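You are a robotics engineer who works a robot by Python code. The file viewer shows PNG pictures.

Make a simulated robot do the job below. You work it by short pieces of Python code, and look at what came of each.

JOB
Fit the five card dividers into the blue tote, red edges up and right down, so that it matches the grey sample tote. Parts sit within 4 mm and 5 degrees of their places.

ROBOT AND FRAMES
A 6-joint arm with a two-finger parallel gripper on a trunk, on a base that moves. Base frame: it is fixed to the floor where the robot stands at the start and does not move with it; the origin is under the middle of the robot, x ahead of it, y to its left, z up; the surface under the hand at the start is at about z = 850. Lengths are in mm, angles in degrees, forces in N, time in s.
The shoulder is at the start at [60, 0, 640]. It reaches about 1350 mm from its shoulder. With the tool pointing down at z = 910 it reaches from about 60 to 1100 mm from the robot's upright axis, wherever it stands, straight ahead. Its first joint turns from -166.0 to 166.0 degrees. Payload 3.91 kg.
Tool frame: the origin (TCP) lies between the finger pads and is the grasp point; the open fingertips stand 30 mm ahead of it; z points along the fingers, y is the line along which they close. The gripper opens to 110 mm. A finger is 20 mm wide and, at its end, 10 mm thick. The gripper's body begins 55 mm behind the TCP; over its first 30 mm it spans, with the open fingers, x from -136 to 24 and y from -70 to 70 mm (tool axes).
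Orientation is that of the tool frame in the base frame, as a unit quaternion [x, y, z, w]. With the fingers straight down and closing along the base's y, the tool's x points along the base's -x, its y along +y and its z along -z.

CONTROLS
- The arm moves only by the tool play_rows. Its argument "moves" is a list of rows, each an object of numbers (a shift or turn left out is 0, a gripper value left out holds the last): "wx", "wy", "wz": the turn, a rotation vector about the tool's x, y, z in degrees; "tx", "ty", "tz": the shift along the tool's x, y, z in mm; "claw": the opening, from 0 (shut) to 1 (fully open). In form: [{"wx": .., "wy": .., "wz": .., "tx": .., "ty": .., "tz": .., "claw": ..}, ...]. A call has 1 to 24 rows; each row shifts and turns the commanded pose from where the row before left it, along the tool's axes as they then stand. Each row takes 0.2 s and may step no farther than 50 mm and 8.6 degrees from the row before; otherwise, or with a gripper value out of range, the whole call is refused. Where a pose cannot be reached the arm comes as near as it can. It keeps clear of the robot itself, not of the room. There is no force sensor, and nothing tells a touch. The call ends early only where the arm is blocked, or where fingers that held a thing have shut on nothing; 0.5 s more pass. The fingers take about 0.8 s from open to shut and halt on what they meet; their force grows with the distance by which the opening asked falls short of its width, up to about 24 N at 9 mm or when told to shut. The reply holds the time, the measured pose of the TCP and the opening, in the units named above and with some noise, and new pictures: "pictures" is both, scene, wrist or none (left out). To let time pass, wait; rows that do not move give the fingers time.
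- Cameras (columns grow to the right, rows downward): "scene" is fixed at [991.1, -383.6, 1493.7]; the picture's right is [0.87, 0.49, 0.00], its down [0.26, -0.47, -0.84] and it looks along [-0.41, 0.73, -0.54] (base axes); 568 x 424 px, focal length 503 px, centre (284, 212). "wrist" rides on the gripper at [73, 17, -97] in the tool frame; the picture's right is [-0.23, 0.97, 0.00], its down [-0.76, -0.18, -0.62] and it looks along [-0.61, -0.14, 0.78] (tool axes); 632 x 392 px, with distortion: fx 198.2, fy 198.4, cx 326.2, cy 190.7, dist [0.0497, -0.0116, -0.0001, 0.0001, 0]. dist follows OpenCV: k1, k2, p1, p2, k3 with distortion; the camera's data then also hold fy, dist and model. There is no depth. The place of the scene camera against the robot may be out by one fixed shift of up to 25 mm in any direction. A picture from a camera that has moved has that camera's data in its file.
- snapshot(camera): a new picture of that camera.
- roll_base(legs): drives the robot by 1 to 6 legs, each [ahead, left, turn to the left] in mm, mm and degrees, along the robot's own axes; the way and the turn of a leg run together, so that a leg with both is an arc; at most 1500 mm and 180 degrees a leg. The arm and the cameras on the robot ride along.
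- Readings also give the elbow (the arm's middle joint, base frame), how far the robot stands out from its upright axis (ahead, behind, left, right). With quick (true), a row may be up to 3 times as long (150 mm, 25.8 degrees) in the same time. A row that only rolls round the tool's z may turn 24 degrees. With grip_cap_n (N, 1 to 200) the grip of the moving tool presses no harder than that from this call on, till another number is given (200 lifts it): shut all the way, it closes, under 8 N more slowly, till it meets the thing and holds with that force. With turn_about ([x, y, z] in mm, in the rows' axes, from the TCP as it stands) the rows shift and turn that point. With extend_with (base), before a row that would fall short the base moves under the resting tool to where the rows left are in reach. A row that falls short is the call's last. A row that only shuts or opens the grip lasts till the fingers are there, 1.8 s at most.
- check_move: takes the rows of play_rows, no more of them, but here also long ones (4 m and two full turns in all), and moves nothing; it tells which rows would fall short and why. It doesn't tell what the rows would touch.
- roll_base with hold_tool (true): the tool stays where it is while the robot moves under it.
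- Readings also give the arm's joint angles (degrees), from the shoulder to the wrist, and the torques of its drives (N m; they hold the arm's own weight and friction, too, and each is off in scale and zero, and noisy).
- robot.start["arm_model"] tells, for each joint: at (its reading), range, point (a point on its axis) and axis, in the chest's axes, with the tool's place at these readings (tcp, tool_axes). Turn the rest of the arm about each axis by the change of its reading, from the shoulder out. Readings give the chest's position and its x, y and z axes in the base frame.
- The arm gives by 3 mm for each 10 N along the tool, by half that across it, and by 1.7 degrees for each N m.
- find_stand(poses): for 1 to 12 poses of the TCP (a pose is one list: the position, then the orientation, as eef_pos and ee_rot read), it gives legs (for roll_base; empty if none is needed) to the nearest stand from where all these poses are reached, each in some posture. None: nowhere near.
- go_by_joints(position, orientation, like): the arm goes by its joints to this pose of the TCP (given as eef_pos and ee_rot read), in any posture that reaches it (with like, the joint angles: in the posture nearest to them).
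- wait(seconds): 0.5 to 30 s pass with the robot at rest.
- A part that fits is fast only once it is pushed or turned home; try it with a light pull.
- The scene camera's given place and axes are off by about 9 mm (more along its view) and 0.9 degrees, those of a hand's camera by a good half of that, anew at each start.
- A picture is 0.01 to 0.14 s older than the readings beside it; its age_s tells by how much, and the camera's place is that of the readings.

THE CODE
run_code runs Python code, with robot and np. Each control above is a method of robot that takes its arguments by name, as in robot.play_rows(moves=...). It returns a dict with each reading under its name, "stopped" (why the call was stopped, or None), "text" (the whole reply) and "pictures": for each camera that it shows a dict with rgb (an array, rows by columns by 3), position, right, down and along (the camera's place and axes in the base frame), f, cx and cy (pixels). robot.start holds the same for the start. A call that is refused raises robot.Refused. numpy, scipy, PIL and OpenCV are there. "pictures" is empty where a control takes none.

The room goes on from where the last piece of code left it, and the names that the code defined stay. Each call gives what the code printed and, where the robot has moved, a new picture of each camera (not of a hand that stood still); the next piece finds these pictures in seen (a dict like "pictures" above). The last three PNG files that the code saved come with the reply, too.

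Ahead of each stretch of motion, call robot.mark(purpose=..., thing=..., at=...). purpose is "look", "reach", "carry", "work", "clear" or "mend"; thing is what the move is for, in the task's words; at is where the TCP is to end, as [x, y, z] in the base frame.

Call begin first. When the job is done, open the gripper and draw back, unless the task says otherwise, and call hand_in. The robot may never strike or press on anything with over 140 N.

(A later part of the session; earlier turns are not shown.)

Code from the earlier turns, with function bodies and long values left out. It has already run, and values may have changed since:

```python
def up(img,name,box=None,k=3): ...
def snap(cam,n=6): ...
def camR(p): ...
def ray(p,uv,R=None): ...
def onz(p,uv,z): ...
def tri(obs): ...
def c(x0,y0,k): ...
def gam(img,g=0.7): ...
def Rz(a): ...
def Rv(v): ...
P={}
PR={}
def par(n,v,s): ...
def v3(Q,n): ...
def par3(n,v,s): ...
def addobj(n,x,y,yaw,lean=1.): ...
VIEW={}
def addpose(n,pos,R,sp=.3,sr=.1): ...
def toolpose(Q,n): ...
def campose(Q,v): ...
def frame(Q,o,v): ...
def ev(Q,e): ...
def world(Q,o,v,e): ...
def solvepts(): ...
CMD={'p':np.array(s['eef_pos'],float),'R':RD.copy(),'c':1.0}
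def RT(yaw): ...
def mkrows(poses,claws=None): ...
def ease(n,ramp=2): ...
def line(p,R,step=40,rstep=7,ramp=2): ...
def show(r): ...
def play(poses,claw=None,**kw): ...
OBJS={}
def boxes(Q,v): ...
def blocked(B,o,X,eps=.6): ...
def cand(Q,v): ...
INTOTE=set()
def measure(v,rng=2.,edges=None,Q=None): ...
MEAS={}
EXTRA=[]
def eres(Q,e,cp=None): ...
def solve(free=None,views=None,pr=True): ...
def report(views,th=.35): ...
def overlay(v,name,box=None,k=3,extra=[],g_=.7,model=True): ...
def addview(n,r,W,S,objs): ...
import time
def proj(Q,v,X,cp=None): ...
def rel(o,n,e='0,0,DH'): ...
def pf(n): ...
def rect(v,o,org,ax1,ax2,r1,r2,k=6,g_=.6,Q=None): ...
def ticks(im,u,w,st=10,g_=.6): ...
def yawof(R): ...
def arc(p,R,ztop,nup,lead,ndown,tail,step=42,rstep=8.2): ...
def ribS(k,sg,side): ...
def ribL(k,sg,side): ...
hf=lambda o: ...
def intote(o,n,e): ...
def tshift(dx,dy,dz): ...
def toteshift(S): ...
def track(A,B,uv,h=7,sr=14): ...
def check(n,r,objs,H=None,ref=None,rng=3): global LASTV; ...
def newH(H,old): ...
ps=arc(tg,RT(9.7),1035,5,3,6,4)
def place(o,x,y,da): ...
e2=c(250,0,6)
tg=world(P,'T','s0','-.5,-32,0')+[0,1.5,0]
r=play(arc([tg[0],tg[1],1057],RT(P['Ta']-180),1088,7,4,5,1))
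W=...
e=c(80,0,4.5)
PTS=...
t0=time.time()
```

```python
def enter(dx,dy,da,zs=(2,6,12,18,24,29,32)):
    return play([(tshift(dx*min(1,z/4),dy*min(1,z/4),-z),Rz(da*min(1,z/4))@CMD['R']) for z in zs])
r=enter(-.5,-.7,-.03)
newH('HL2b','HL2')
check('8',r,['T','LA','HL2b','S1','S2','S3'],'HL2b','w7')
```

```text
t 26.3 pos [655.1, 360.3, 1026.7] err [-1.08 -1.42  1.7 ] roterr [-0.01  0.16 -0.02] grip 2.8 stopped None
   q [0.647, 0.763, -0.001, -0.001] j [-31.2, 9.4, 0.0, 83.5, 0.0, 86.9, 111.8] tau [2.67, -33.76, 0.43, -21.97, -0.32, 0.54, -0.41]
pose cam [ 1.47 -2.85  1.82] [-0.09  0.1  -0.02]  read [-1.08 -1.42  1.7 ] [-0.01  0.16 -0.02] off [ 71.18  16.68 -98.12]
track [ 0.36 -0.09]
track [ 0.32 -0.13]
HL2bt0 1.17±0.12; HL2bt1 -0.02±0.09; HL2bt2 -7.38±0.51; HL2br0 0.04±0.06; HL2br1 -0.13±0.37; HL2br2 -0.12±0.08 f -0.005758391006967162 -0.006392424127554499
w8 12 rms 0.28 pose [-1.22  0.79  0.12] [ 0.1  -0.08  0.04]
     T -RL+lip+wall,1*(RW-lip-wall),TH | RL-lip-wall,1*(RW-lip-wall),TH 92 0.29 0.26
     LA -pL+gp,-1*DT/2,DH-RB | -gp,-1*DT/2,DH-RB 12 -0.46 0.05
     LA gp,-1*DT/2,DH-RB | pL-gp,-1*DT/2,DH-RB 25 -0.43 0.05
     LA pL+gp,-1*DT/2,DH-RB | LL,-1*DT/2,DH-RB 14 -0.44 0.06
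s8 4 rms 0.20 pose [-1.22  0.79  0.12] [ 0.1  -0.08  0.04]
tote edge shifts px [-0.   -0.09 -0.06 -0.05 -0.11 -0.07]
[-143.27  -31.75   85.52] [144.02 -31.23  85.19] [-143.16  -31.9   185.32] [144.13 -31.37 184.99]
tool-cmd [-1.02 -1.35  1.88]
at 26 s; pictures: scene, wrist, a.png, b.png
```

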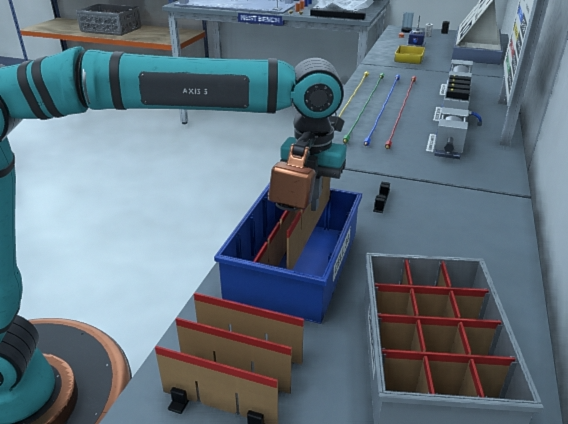

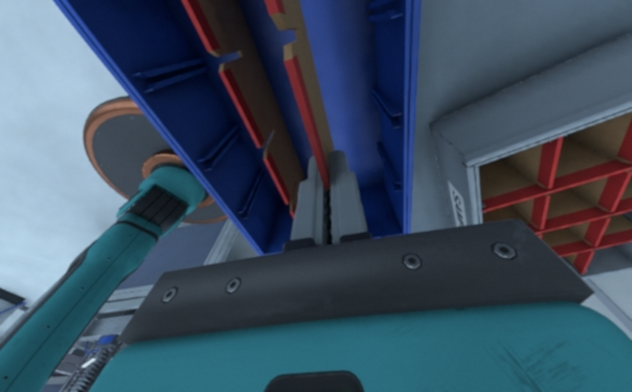

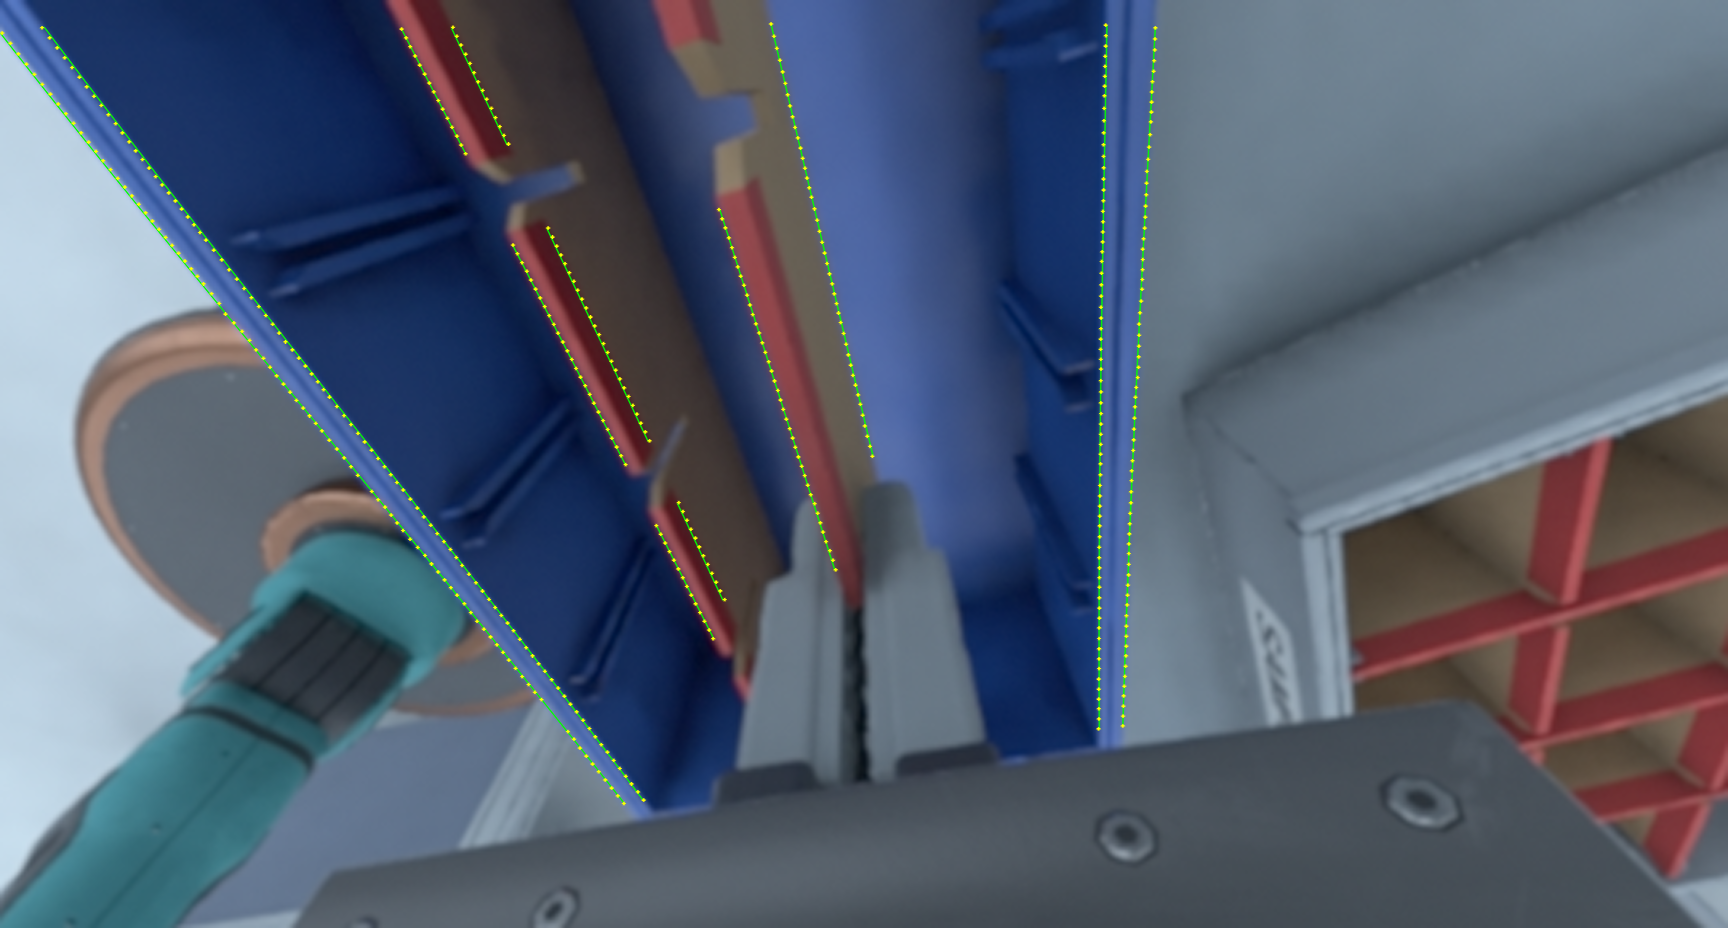

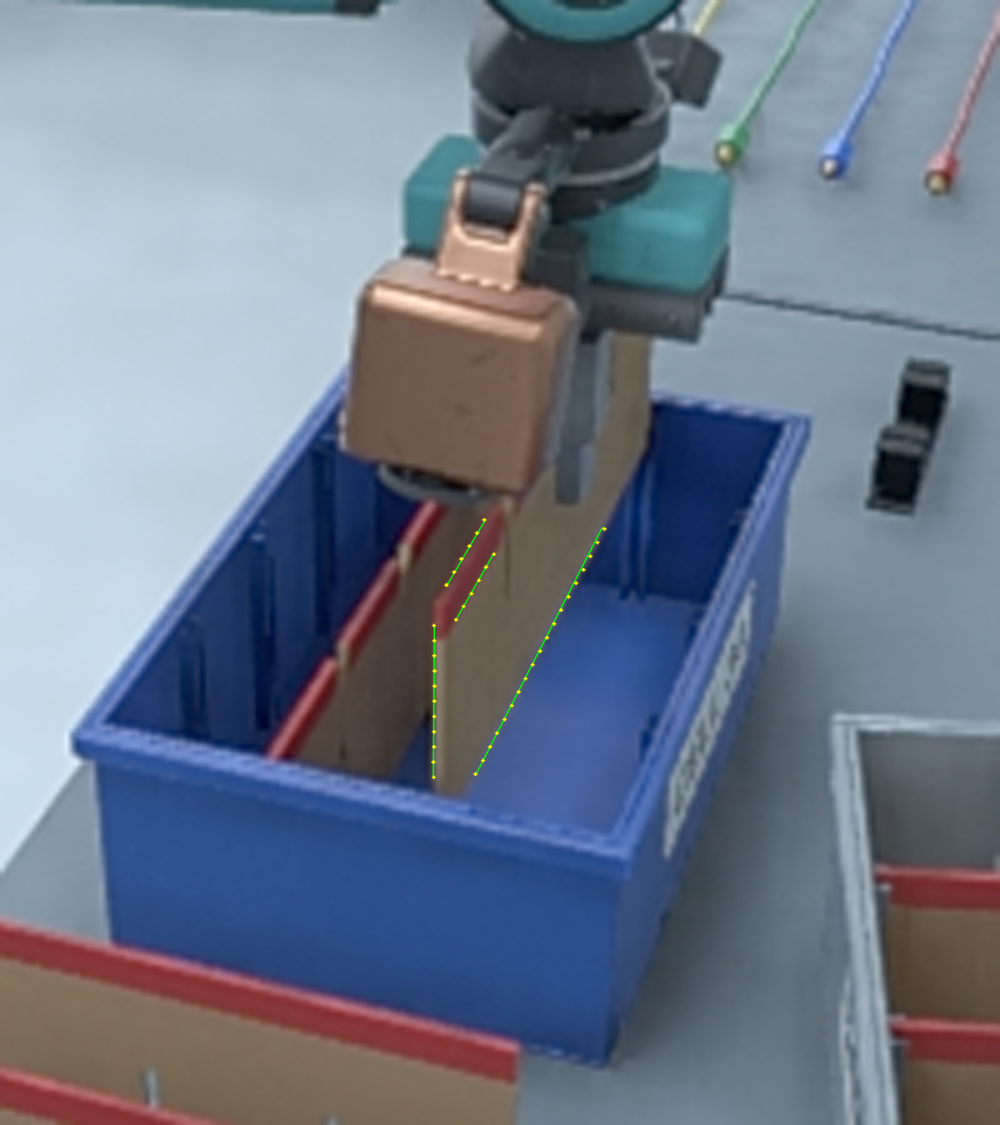

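```python
tg=tshift(0,-.1,-84)
robot.mark(purpose='work',thing='second long card divider',at=[float(x) for x in tg])
r=play(line(tg,CMD['R'],step=13,ramp=3))
newH('HL2c','HL2');INTOTE.add('HL2c')
check('9',r,['T','LA','HL2c','S1','S2','S3'],'HL2c','w7')
```

```text
t 28.6 pos [655.8, 360.1, 946.0] err [-0.47 -1.64  5.  ] roterr [ 0.16  0.01 -0.02] grip 2.8 stopped None
   q [0.647, 0.763, 0.001, -0.001] j [-31.2, 9.8, 0.0, 91.7, 0.1, 78.3, 111.7] tau [2.73, -32.2, 0.11, -19.7, -0.15, 0.3, -0.48]
pose cam [ 2.14 -3.21  4.25] [ 0.12  0.05 -0.03]  read [-0.47 -1.64  5.  ] [ 0.16  0.01 -0.02] off [ 71.03  16.73 -97.25]
track [ 0.67 -0.09]
track [ 0.75 -0.26]
HL2ct0 1.06±0.13; HL2ct1 -0.00±0.10; HL2ct2 -8.26±0.74; HL2cr0 0.04±0.10; HL2cr1 -0.81±0.66; HL2cr2 -0.04±0.10 f -0.005758391006967162 -0.006392424127554499
w9 3 rms 0.24 pose [-0.51 -0.07  0.17] [ 0.03  0.03 -0.01]
s9 1 rms 0.15 pose [-0.51 -0.07  0.17] [ 0.03  0.03 -0.01]
tote edge shifts px [-0.21 -0.22 -0.14 -0.26 -0.27]
[-145.63  -32.68    6.73] [141.64 -32.85   3.55] [-144.53  -32.81  106.53] [142.75 -32.98 103.35]
tool-cmd [ 0.32 -2.49  4.79]
at 29 s; pictures: scene, wrist, a.png, b.png
```

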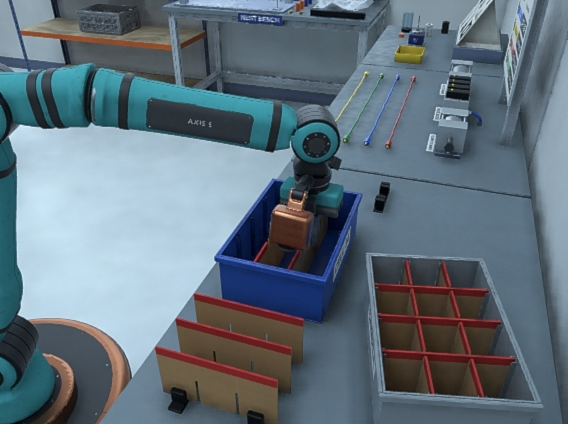

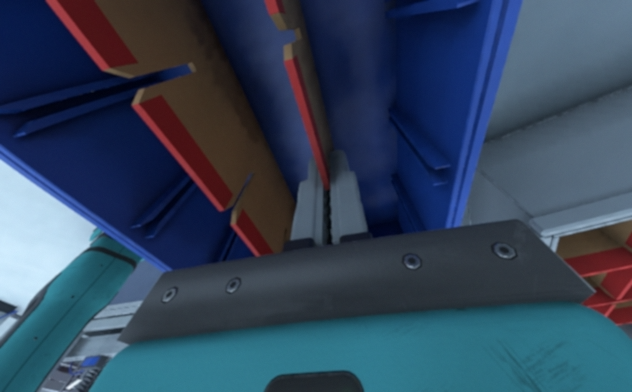

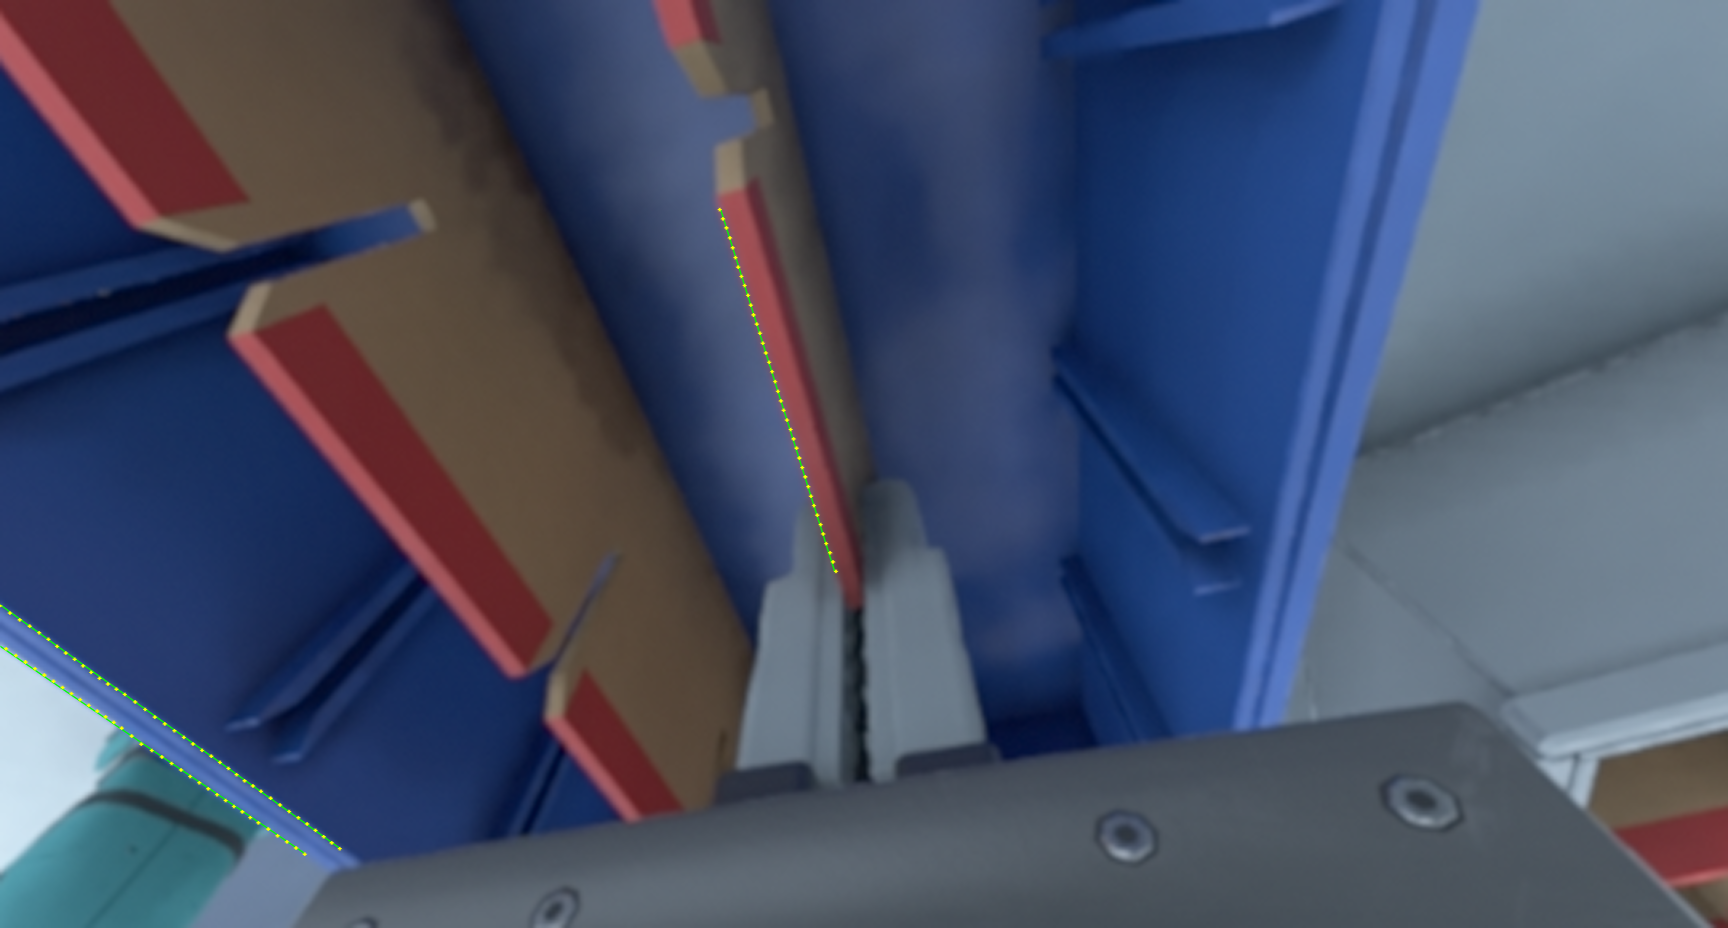

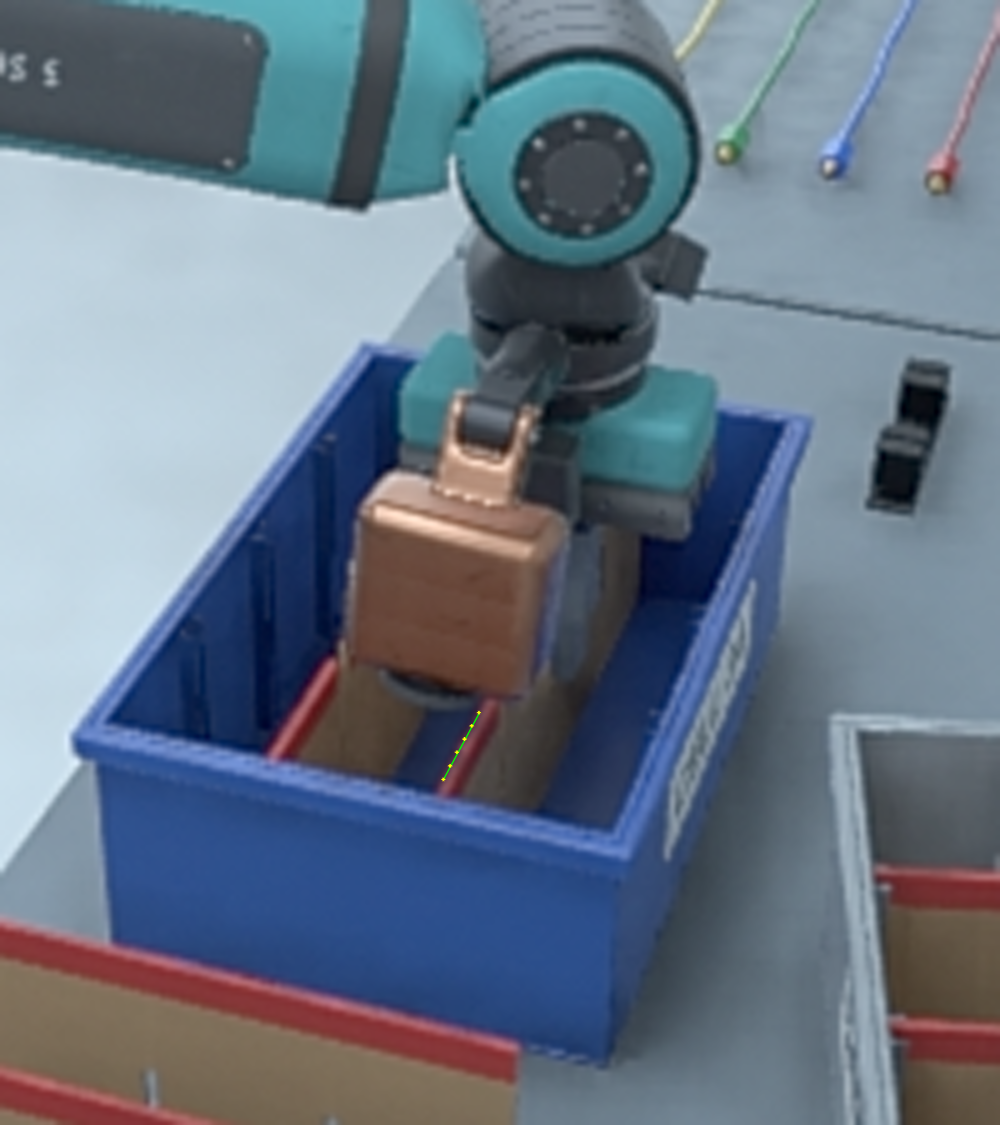

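```python
def drop(n):
    for v in('w'+n,'s'+n): MEAS[v]=[]
    PTS[:]=[p for p in PTS if p[0][1:]!=n]
drop('9')
robot.mark(purpose='clear',thing='second long card divider',at=[656,362,1030])
r=play([(CMD['p']+[0,0,2.5],CMD['R'])]*2,0.24)
tg=world(P,'S1','s0','0,0,DH-15')+[.6,1.2,0];tg[2]=944.5
robot.mark(purpose='reach',thing='first short card divider',at=[float(x) for x in tg])
r=play(arc(tg,RT(9.75),1035,5,3,6,4),0.24)
place('LB',0,-32,0)
check('10',r,['T','LA','LB','S1','S2','S3'],rng=4)
print(rel('S1','10'),rel('S1','10','SL,0,0'),rel('S1','10','-SL,0,0'))
overlay('s10','b.png',(145,170,385,424),6)
up(gam(VIEW['w10']['avg']),'c.png',(0,0,632,300),3)
```

```text
t 29.2 pos [656.1, 360.3, 946.3] err [-0.17 -1.44  2.8 ] roterr [ 0.07  0.09 -0.02] grip 26.8 stopped None
   q [0.647, 0.763, 0.0, -0.001] j [-31.2, 9.8, 0.0, 91.5, 0.1, 78.5, 111.7] tau [1.4, -34.98, 0.26, -21.46, -0.35, 0.49, -0.39]
t 34.2 pos [665.9, 107.4, 946.1] err [-0.19 -1.99  1.6 ] roterr [ 0.24 -0.09 -0.11] grip 26.8 stopped None
   q [-0.084, 0.996, 0.002, 0.001] j [-10.0, 2.1, 0.0, 100.8, 0.2, 77.0, 0.4] tau [0.96, -27.96, 0.32, -21.13, -0.19, 0.11, -0.42]
pose cam [-1.83  0.06  2.38] [ 0.27  0.01 -0.06]  read [-0.19 -1.99  1.6 ] [ 0.24 -0.09 -0.11] off [ 74.27  16.7  -98.77]
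 f -0.005758391006967162 -0.006392424127554499
w10 23 rms 0.40 pose [ 0.32 -2.22  0.36] [-0.14  0.04  0.21]
     T -1*(RL-lip),-RW+lip,0 | -1*(RL-lip),RW-lip,0 56 0.28 0.31
     LA -LL,-1*DT/2,DH | -pL-gp,-1*DT/2,DH 6 2.47 0.08
     LB -LL,-1*DT/2,DH | -pL-gp,-1*DT/2,DH 23 -0.96 0.08
     S1 0,-1*DT/2,DH | SL,-1*DT/2,DH 12 0.49 0.08
     S2 -SL,1*DT/2,DH-RB | 0,1*DT/2,DH-RB 50 0.42 0.07
     S2 -SL,1*DT/2,0 | SL,1*DT/2,0 37 -0.42 0.12
     S2 -1*SL,1*DT/2,0 | -1*SL,1*DT/2,DH 43 0.13 0.35
tote edge shifts px [-0.27]
tool-cmd [-0.69 -3.18  2.35]
[-0.43  1.97 -8.09] [-93.48   1.64  91.74] [92.68  1.74 91.69]
at 34 s; pictures: scene, wrist, a.png, b.png, c.png
```

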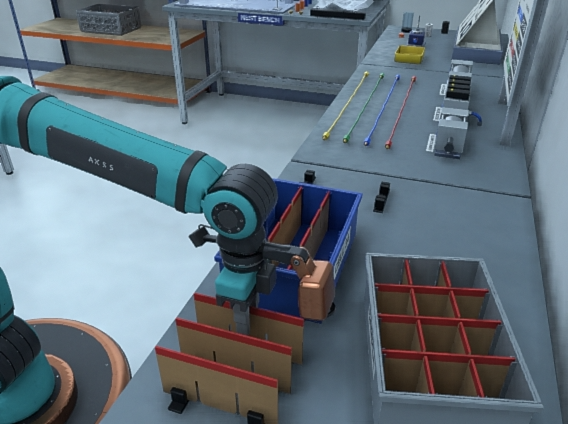

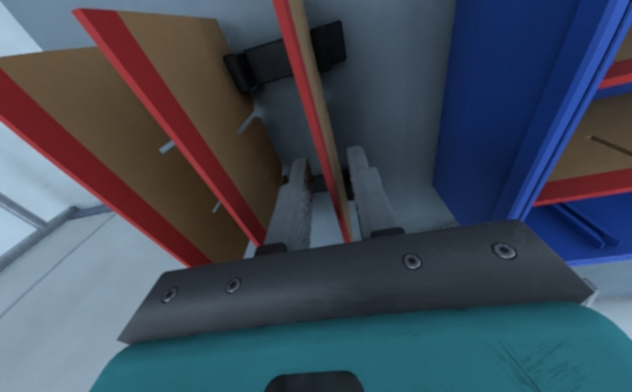

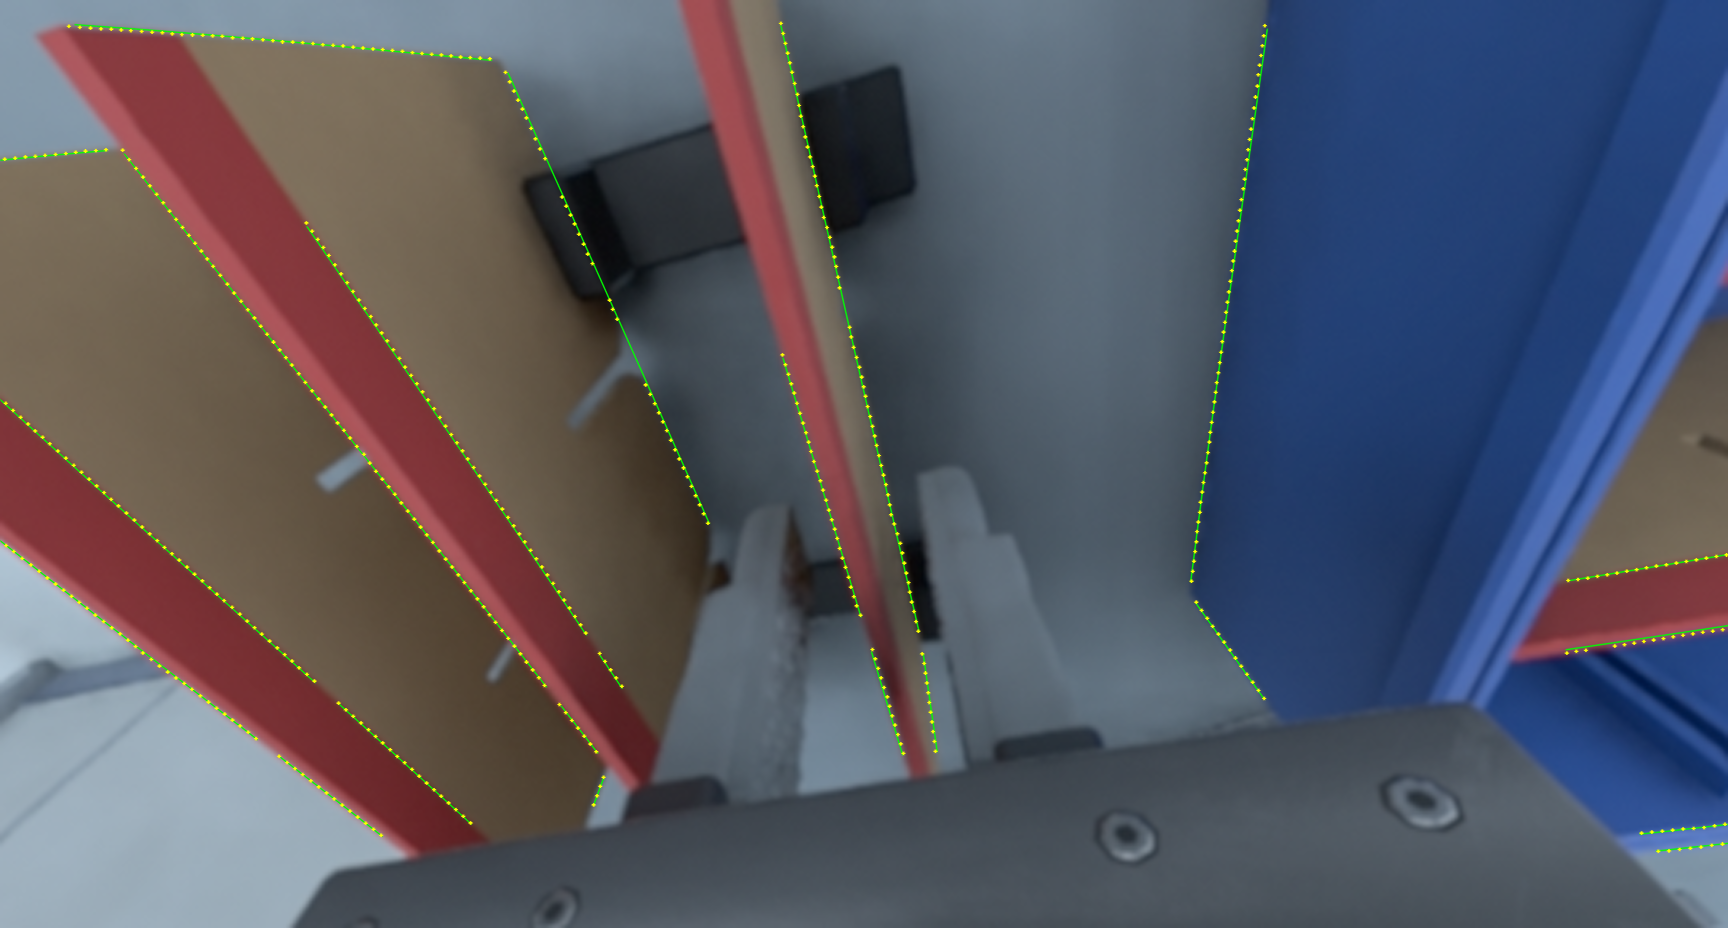

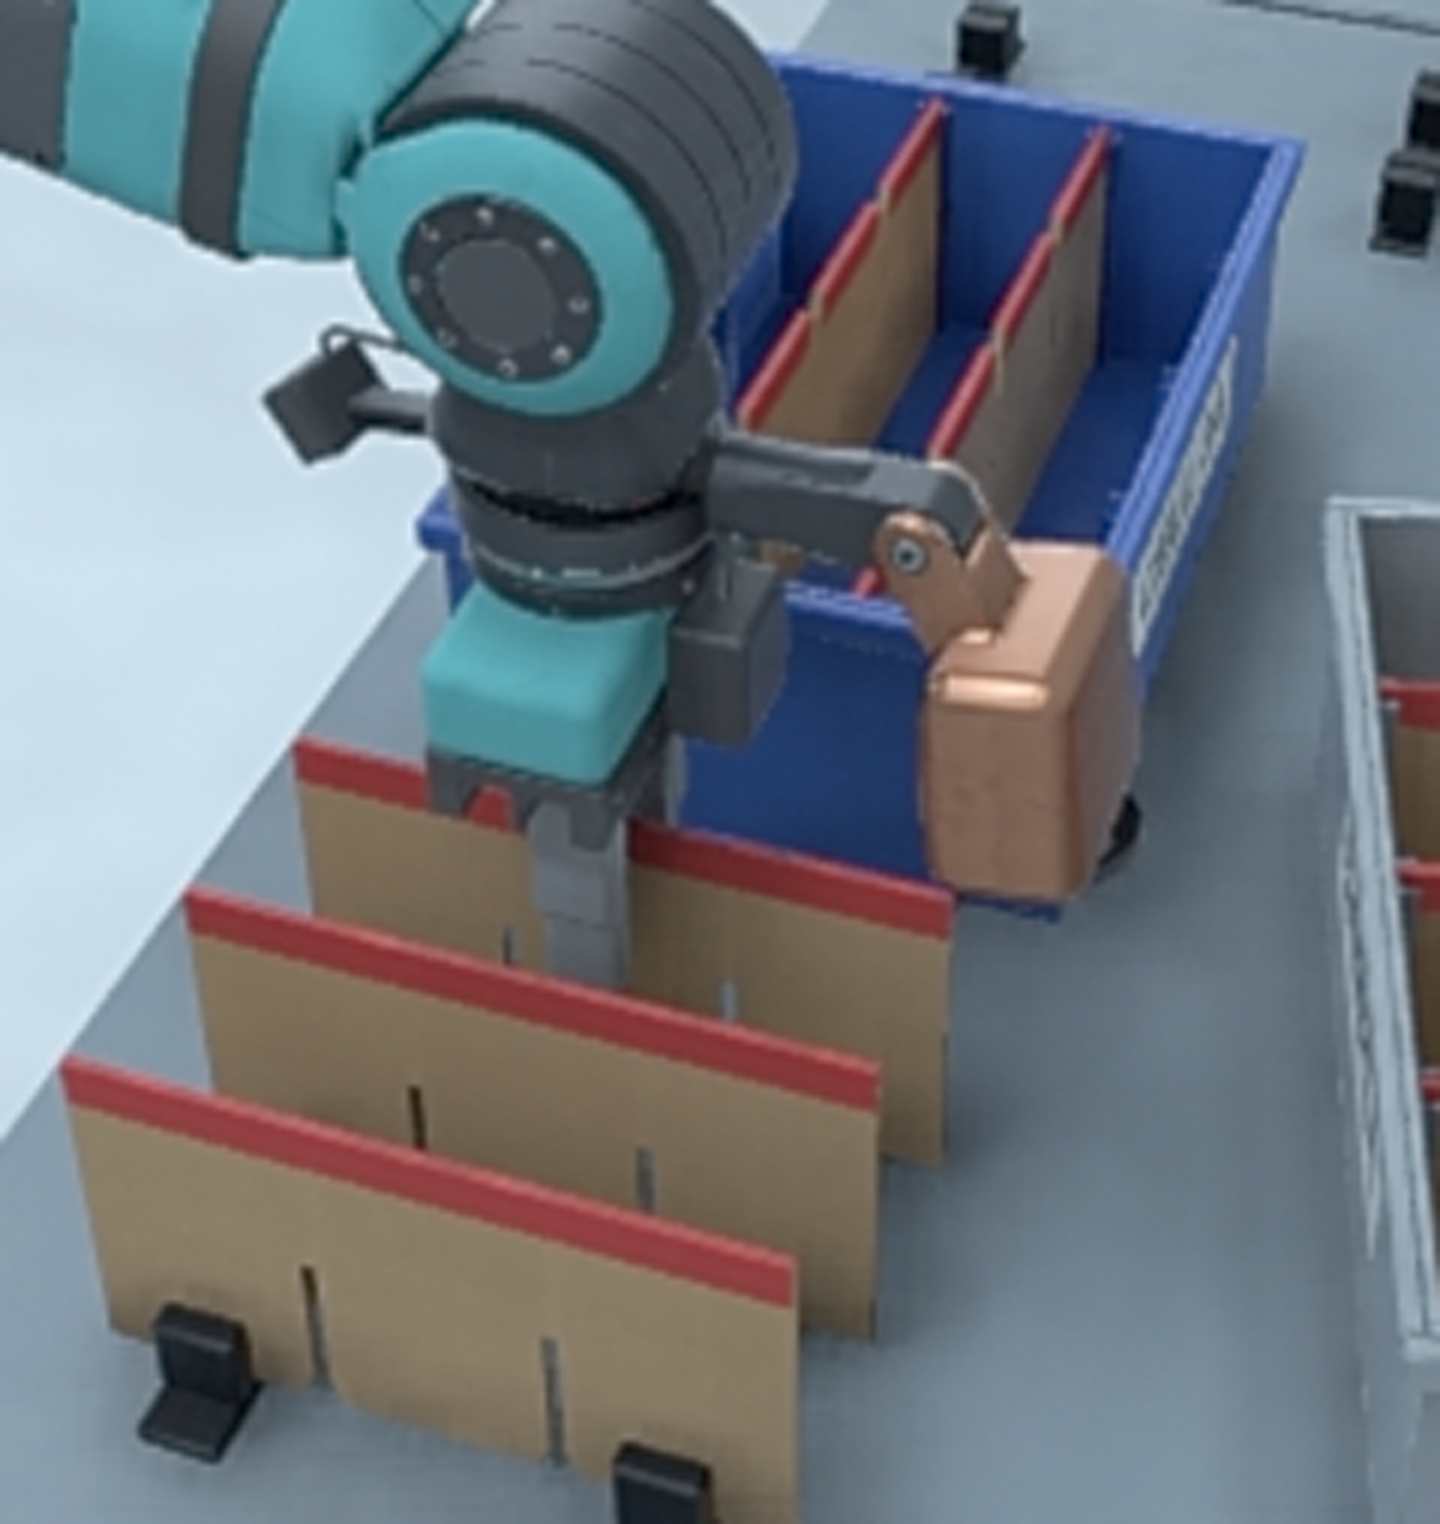

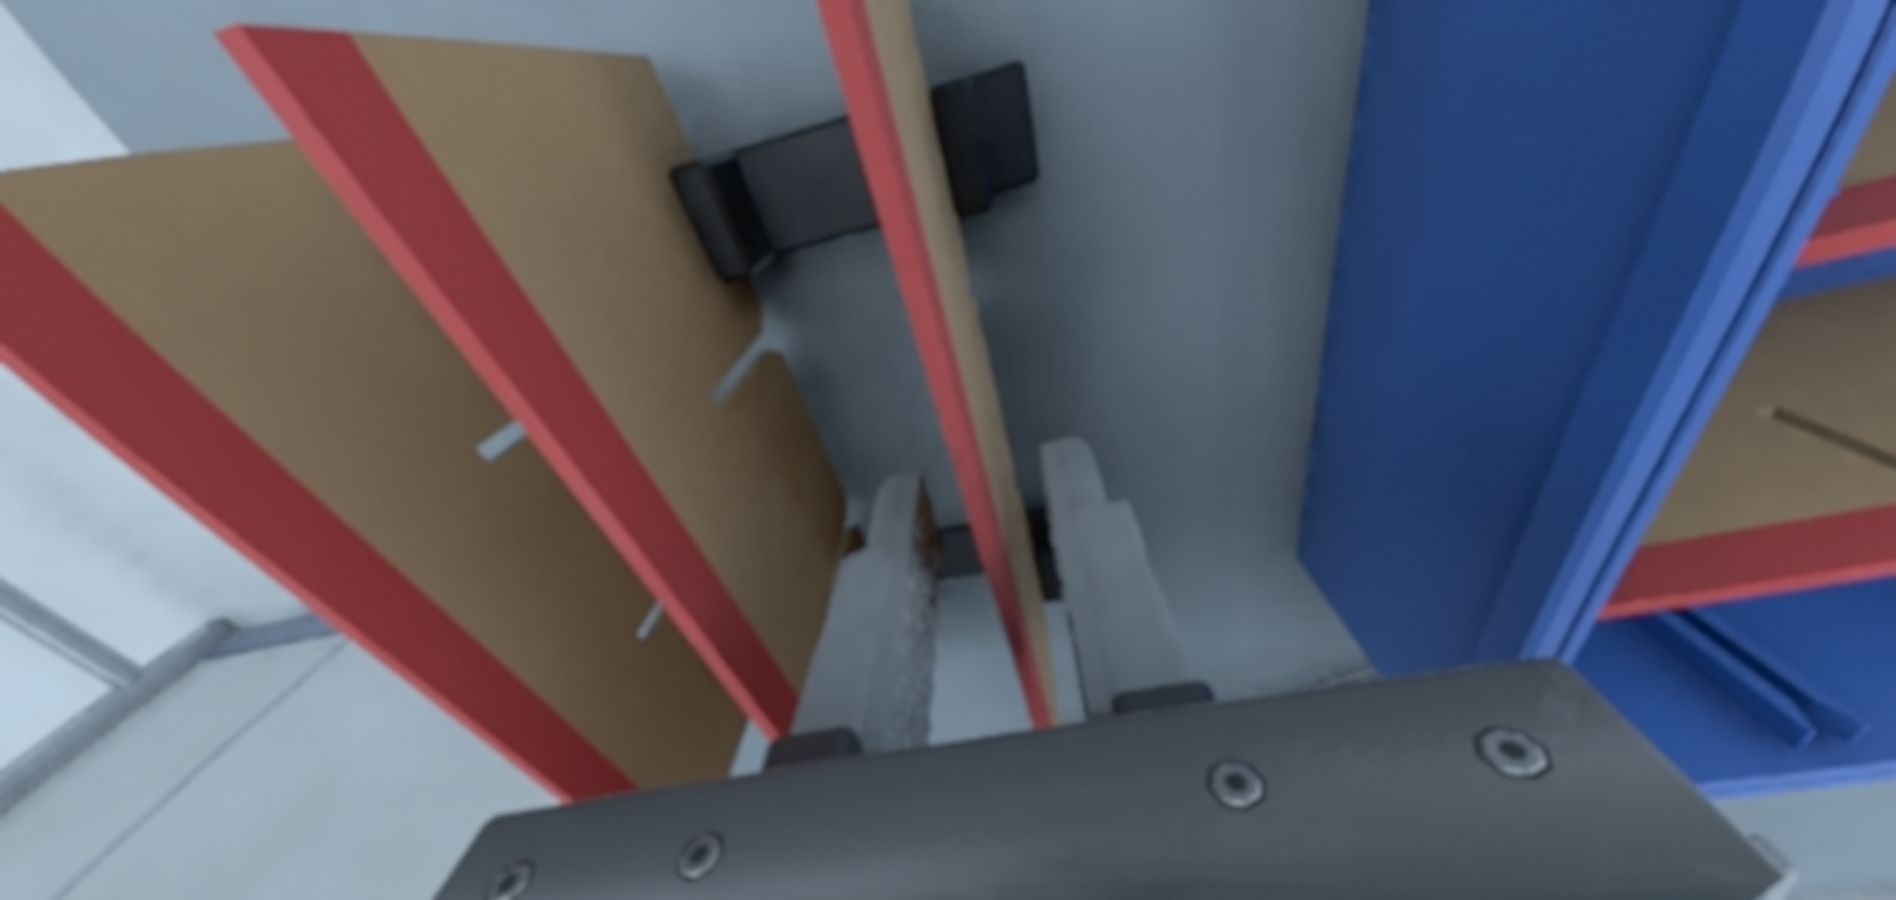

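```python
TN='T2';addobj('T2',P['Tx'],P['Ty'],P['Ta'])
EXTRA+=[('T2x-Tx',.6),('T2y-Ty',.6),('T2a-Ta',.15)]
def intote(o,n,e):
    t,R=frame(P,TN,'w'+n); return R.T@(world(P,o,'w'+n,e)-t)
place('LA2',0,32,0)
OBJS['w10']=OBJS['s10']=['T2','LA2','LB','S1','S2','S3']
def boxes2(Q,v,_b=boxes):
    B=_b(Q,v)
    if v[0]=='s':
        B=B[:-1];t,R=frame(Q,'G',v)
        for lo,hi in(([-138,-35,-150],[-80,35,-40]),([-50,-70,-105],[26,70,-55]),([-138,-45,-160],[95,45,-100]),([-60,-60,-290],[60,60,-140])):
            B.append(('G',t,R,np.array(lo,float),np.array(hi,float)))
        a_=np.degrees(np.arctan2(t[1],t[0]-60));B.append(('G',t,Rz(a_),np.array([-600,-60,140.]),np.array([0,60,300.])))
    return B
boxes=boxes2
def of(o): return [o+k for k in('xya' if o[0]=='T' else 'xyalz')]
for it in range(2):
    MEAS['w10']=measure('w10',2.5 if it==0 else 1.5);MEAS['s10']=[m for m in measure('s10',1.5) if m['o'] in('T2','LA2','LB')]
    if it==0: solve(pf('10')+sum([of(o) for o in OBJS['w10']],[]),['w10','s10','s0','w0'],pr=False)
    else: solve()
report(['w10','s10'])
print(rel('S1','10'),rel('S1','10','SL,0,0'),rel('S1','10','-SL,0,0'),'tool-cmd',toolpose(P,'10')[0]-CMD['p'])
for o in('LA2','LB'): print(*[intote(o,'10',e_) for e_ in('LL,0,0','-LL,0,0','LL,0,DH','-LL,0,DH')])
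overlay('s10','b.png',(145,170,385,424),5)
```

```text
sct0 3.33±2.47; sct1 2.79±4.18; sct2 12.21±3.20; scr0 0.28±0.24; scr1 1.12±0.26; scr2 0.53±0.07; wct0 -0.55±0.37; wct1 -2.40±0.18; wct2 5.02±0.69; wcr0 -0.28±0.09; wcr1 -0.05±0.07; wcr2 0.59±0.06; zt 849.29±0.75; RL 153.63±0.36; RW 103.56±0.24; TH 107.34±0.35; lip 5.81±0.15; wall 2.84±0.15; fl 4.56±1.07; rimd 11.10±0.95; LL 143.48±0.39; SL 93.02±0.25; DH 99.75±0.35; DT 3.24±0.07; RB 13.65±0.11; pL 71.66±0.22; pS 63.94±0.38; fw 9.56±0.22; fz 29.69±0.39; dz 6.03±0.33; Tx 623.76±0.48; Ty 356.06±0.46; Ta 99.42±0.08; L1x 607.42±0.54; L1y 637.61±0.45; L1a 9.40±0.09; L1l 0.05±0.09; L2x 595.99±0.58; L2y 706.89±0.54; L2a 9.50±0.09; L2l 0.19±0.10; S1x 665.04±0.67; S1y 108.81±0.92; S1a 9.60±0.11; S1l -0.09±0.11; S2x 674.84±0.71; S2y 49.53±1.04; S2a 9.41±0.13; S2l -0.10±0.13; S3x 684.66±0.77; S3y -9.12±1.17; S3a 9.41±0.15; S3l 0.09±0.23; gp 6.05±0.05; wcx 0.17±0.26; wcy 0.01±0.45; scx 2.14±2.22; scy -1.29±2.09; HL1t0 -1.34±0.35; HL1t1 -0.11±0.12; HL1t2 -8.54±0.76; HL1r0 0.06±0.08; HL1r1 0.20±0.32; HL1r2 0.01±0.08; rt 5.37±0.10; rd 8.98±0.41; RZ 102.72±0.47; fo 0.53±0.25; HL1bt0 -1.36±0.35; HL1bt1 -0.09±0.09; HL1bt2 -9.14±0.75; HL1br0 0.11±0.07; HL1br1 -0.08±0.36; HL1br2 -0.09±0.10; HL1ct0 -1.52±3.00; HL1ct1 -0.09±0.10; HL1ct2 -8.55±3.00; HL1cr0 0.08±0.10; HL1cr1 0.20±0.70; HL1cr2 -0.02±0.10; LAx 594.07±0.94; LAy 351.15±0.55; LAa 99.29±0.10; LAl -0.60±0.51; LAz 0.06±0.85; HL2t0 1.42±0.35; HL2t1 -0.04±0.10; HL2t2 -7.75±0.82; HL2r0 0.05±0.07; HL2r1 0.07±0.36; HL2r2 -0.05±0.08; HL2bt0 1.41±0.35; HL2bt1 -0.02±0.09; HL2bt2 -7.78±0.80; HL2br0 0.04±0.07; HL2br1 -0.27±0.41; HL2br2 -0.10±0.08; HL2ct0 1.17±3.00; HL2ct1 -0.03±0.10; HL2ct2 -7.47±3.00; HL2cr0 0.04±0.10; HL2cr1 0.09±0.70; HL2cr2 -0.09±0.10; LBx 654.25±1.00; LBy 360.98±1.21; LBa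 99.68±0.31; LBl 0.18±0.53; LBz -1.33±0.71; T2x 624.18±0.56; T2y 356.03±0.55; T2a 99.48±0.13; LA2x 592.25±1.20; LA2y 350.59±1.20; LA2a 99.46±0.40; LA2l 0.00±0.60; LA2z -2.53±1.50 f -0.005261299726567382 -0.0033607189400097146
w10 22 rms 0.18 pose [ 0.33 -1.49 -0.01] [-0.07 -0.04  0.05]
     S1 0,-1*DT/2,DH | SL,-1*DT/2,DH 12 0.37 0.06
s10 6 rms 0.35 pose [ 0.33 -1.49 -0.01] [-0.07 -0.04  0.05]
     LB pL+gp,-1*DT/2,DH-RB | LL,-1*DT/2,DH-RB 4 1.14 0.14
[ 0.04  2.1  -8.59] [-92.78   1.46  91.34] [93.25  1.84 90.97] tool-cmd [-0.68 -2.46  1.98]
[143.38  32.34   3.5 ] [-143.59   32.44    3.5 ] [143.38  32.34 103.25] [-143.59   32.44  103.25]
[143.41 -29.99   4.7 ] [-143.55  -30.97    4.7 ] [143.41 -30.29 104.45] [-143.55  -31.27  104.45]
at 34 s; pictures: b.png
```

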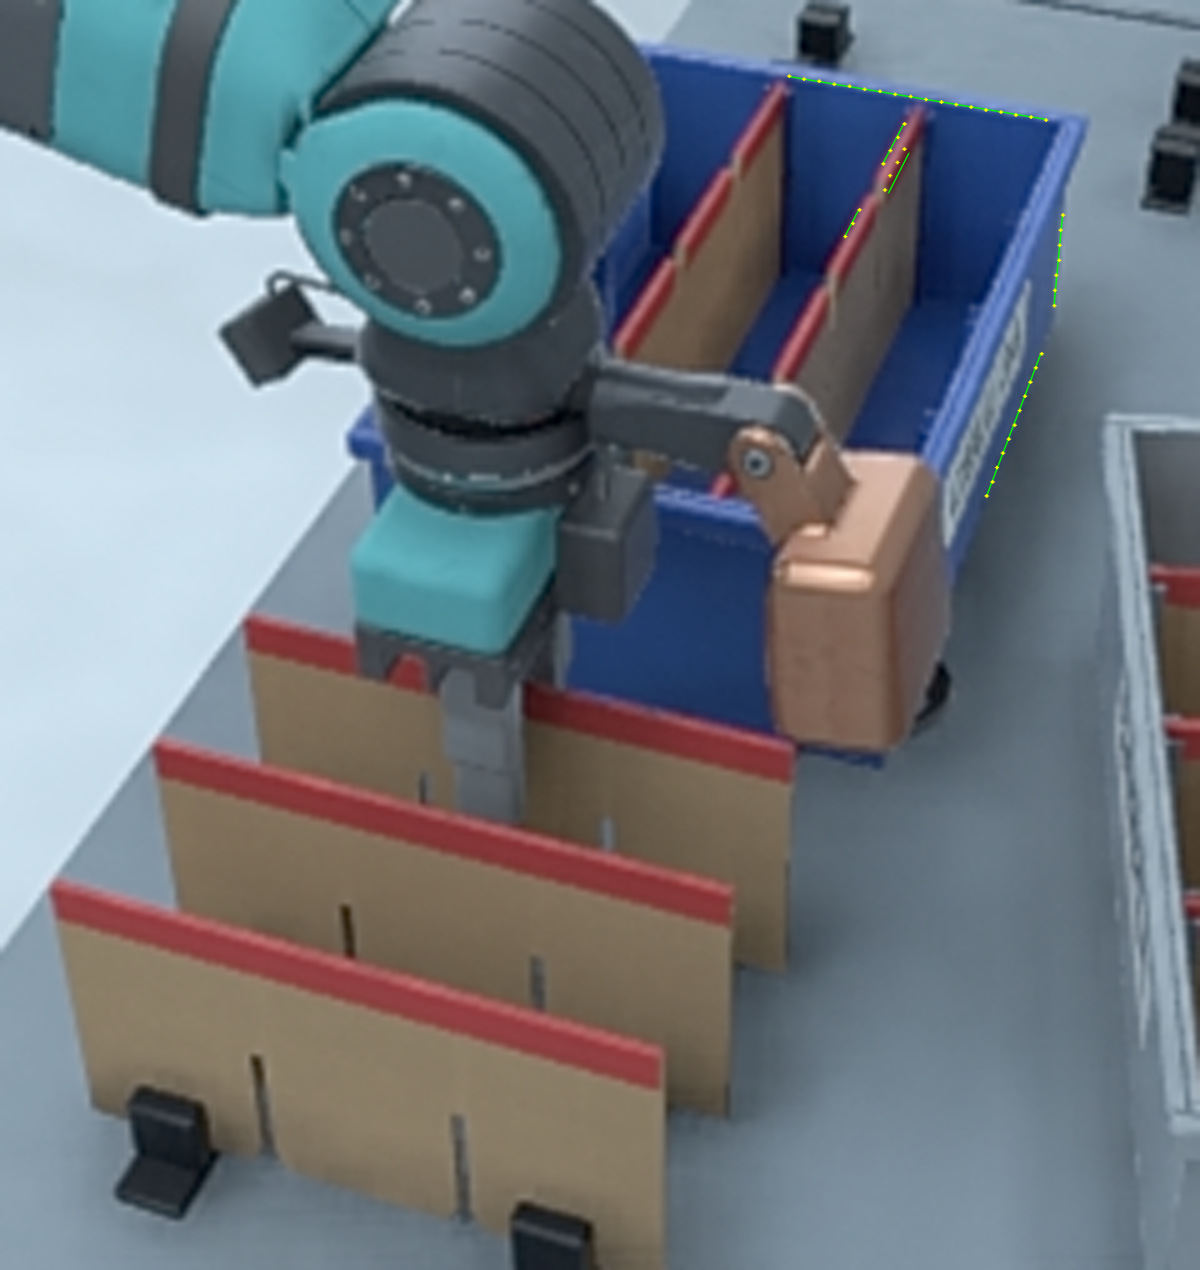

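```python
def pick_carry(o,n,k,name,dy,dx):
    r=play([(CMD['p']+CMD['R']@[0,dy,0],CMD['R'])]*2,0.0)
    assert 1.5<r['grip_width']<5
    tg=world(P,TN,'s0',f'{k}*pL,{-dx},0')+[.6,1.5,0]
    robot.mark(purpose='carry',thing=name,at=[float(tg[0]),float(tg[1]),944])
    r=play(arc([tg[0],tg[1],1056],RT(P[TN+'a']-90+.05),1085,7,4,4,1))
    par3('H'+o+'t',[dx,0,rel(o,n)[2]],[.6,.1,1]);par3('H'+o+'r',[0.05,0,-.03],[.1,.4,.1])
    return r
MEAS['s10']=[m for m in MEAS['s10'] if m['o']=='T2']
r=pick_carry('S1','10',1,'first short card divider',1.8,0.04)
check('11',r,['T2','LA2','LB','HS1','S2','S3'],'HS1')
up(gam(VIEW['w11']['avg']),'c.png',(60,0,480,280),4.5)
```

```text
t 34.8 pos [665.4, 110.2, 945.6] err [-0.39 -0.97  1.1 ] roterr [ 0.12 -0.1  -0.11] grip 2.3 stopped None
   q [-0.084, 0.996, 0.001, 0.001] j [-10.3, 2.1, 0.0, 100.8, 0.1, 77.0, 0.7] tau [1.23, -27.48, 0.05, -22.1, -0.18, 0.21, -0.42]
t 38.8 pos [610.9, 426.4, 1057.6] err [-2.12 -1.82  1.6 ] roterr [0.11 0.01 0.11] grip 2.4 stopped None
   q [-0.084, 0.996, 0.001, 0.0] j [-37.7, 9.8, 0.0, 80.0, 0.2, 90.0, 28.1] tau [2.09, -34.68, 0.35, -21.23, -0.18, 0.14, -0.43]
pose cam [-1.28 -1.06 -0.21] [0.12 0.09 0.13]  read [-2.12 -1.82  1.6 ] [0.11 0.01 0.11] off [ 72.05  15.01 -96.18]
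HS1t0 -0.31±0.26; HS1t1 0.09±0.09; HS1t2 -8.93±0.22; HS1r0 -0.08±0.08; HS1r1 0.17±0.18; HS1r2 0.01±0.08 f -0.005261299726567382 -0.0033607189400097146
w11 31 rms 0.51 pose [ 0.46 -0.3  -0.78] [-0.02 -0.08  0.14]
     T2 -1*(RL-lip-wall),-RW+lip+wall,TH | -1*(RL-lip-wall),RW-lip-wall,TH 66 -0.46 0.09
     T2 -RL,1*RW,TH | RL,1*RW,TH 57 0.51 0.13
     T2 -RL+lip+wall,1*(RW-lip-wall),TH | RL-lip-wall,1*(RW-lip-wall),TH 69 0.42 0.27
     T2 -RL,-1*RW,TH | RL,-1*RW,TH 39 0.31 0.45
     T2 -RL+lip+wall,-1*(RW-lip-wall),TH | RL-lip-wall,-1*(RW-lip-wall),TH 36 0.52 0.22
     LA2 -pL+gp,-1*DT/2,DH | -gp,-1*DT/2,DH 10 -1.45 0.05
     LA2 gp,-1*DT/2,DH | pL-gp,-1*DT/2,DH 13 -1.23 0.05
     LA2 pL+gp,-1*DT/2,DH | LL,-1*DT/2,DH 24 -1.18 0.07
     LB -LL,-1*DT/2,DH | -pL-gp,-1*DT/2,DH 15 -0.77 0.06
     LB -pL+gp,-1*DT/2,DH | -gp,-1*DT/2,DH 14 -0.74 0.06
     LB -pL+gp,1*DT/2,DH-RB | -gp,1*DT/2,DH-RB 14 -0.39 0.07
     LB gp,-1*DT/2,DH | pL-gp,-1*DT/2,DH 7 -0.69 0.07
     LB gp,1*DT/2,DH-RB | pL-gp,1*DT/2,DH-RB 7 -0.48 0.05
     LB pL+gp,-1*DT/2,DH | LL,-1*DT/2,DH 17 -0.85 0.08
     LB pL+gp,1*DT/2,DH-RB | LL,1*DT/2,DH-RB 16 -0.52 0.10
     S2 -SL,-1*DT/2,DH | 0,-1*DT/2,DH 4 -0.69 0.04
     S2 0,-1*DT/2,DH | SL,-1*DT/2,DH 22 -0.67 0.03
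     S2 1*SL,1*DT/2,0 | 1*SL,1*DT/2,DH 20 0.41 0.08
     S3 0,-1*DT/2,DH | SL,-1*DT/2,DH 18 0.45 0.06
     S3 1*SL,1*DT/2,0 | 1*SL,1*DT/2,DH 6 0.34 0.09
s11 7 rms 0.20 pose [ 0.46 -0.3  -0.78] [-0.02 -0.08  0.14]
     HS1 -SL,-1*DT/2,DH-RB | 0,-1*DT/2,DH-RB 10 0.35 0.08
tote edge shifts px []
[ 72.37 -92.51 115.6 ] [ 71.4   93.52 115.99] [ 72.08 -92.72 215.35] [ 71.12  93.31 215.74]
tool-cmd [-1.24 -1.74 -0.09]
at 39 s; pictures: scene, wrist, a.png, b.png, c.png
```

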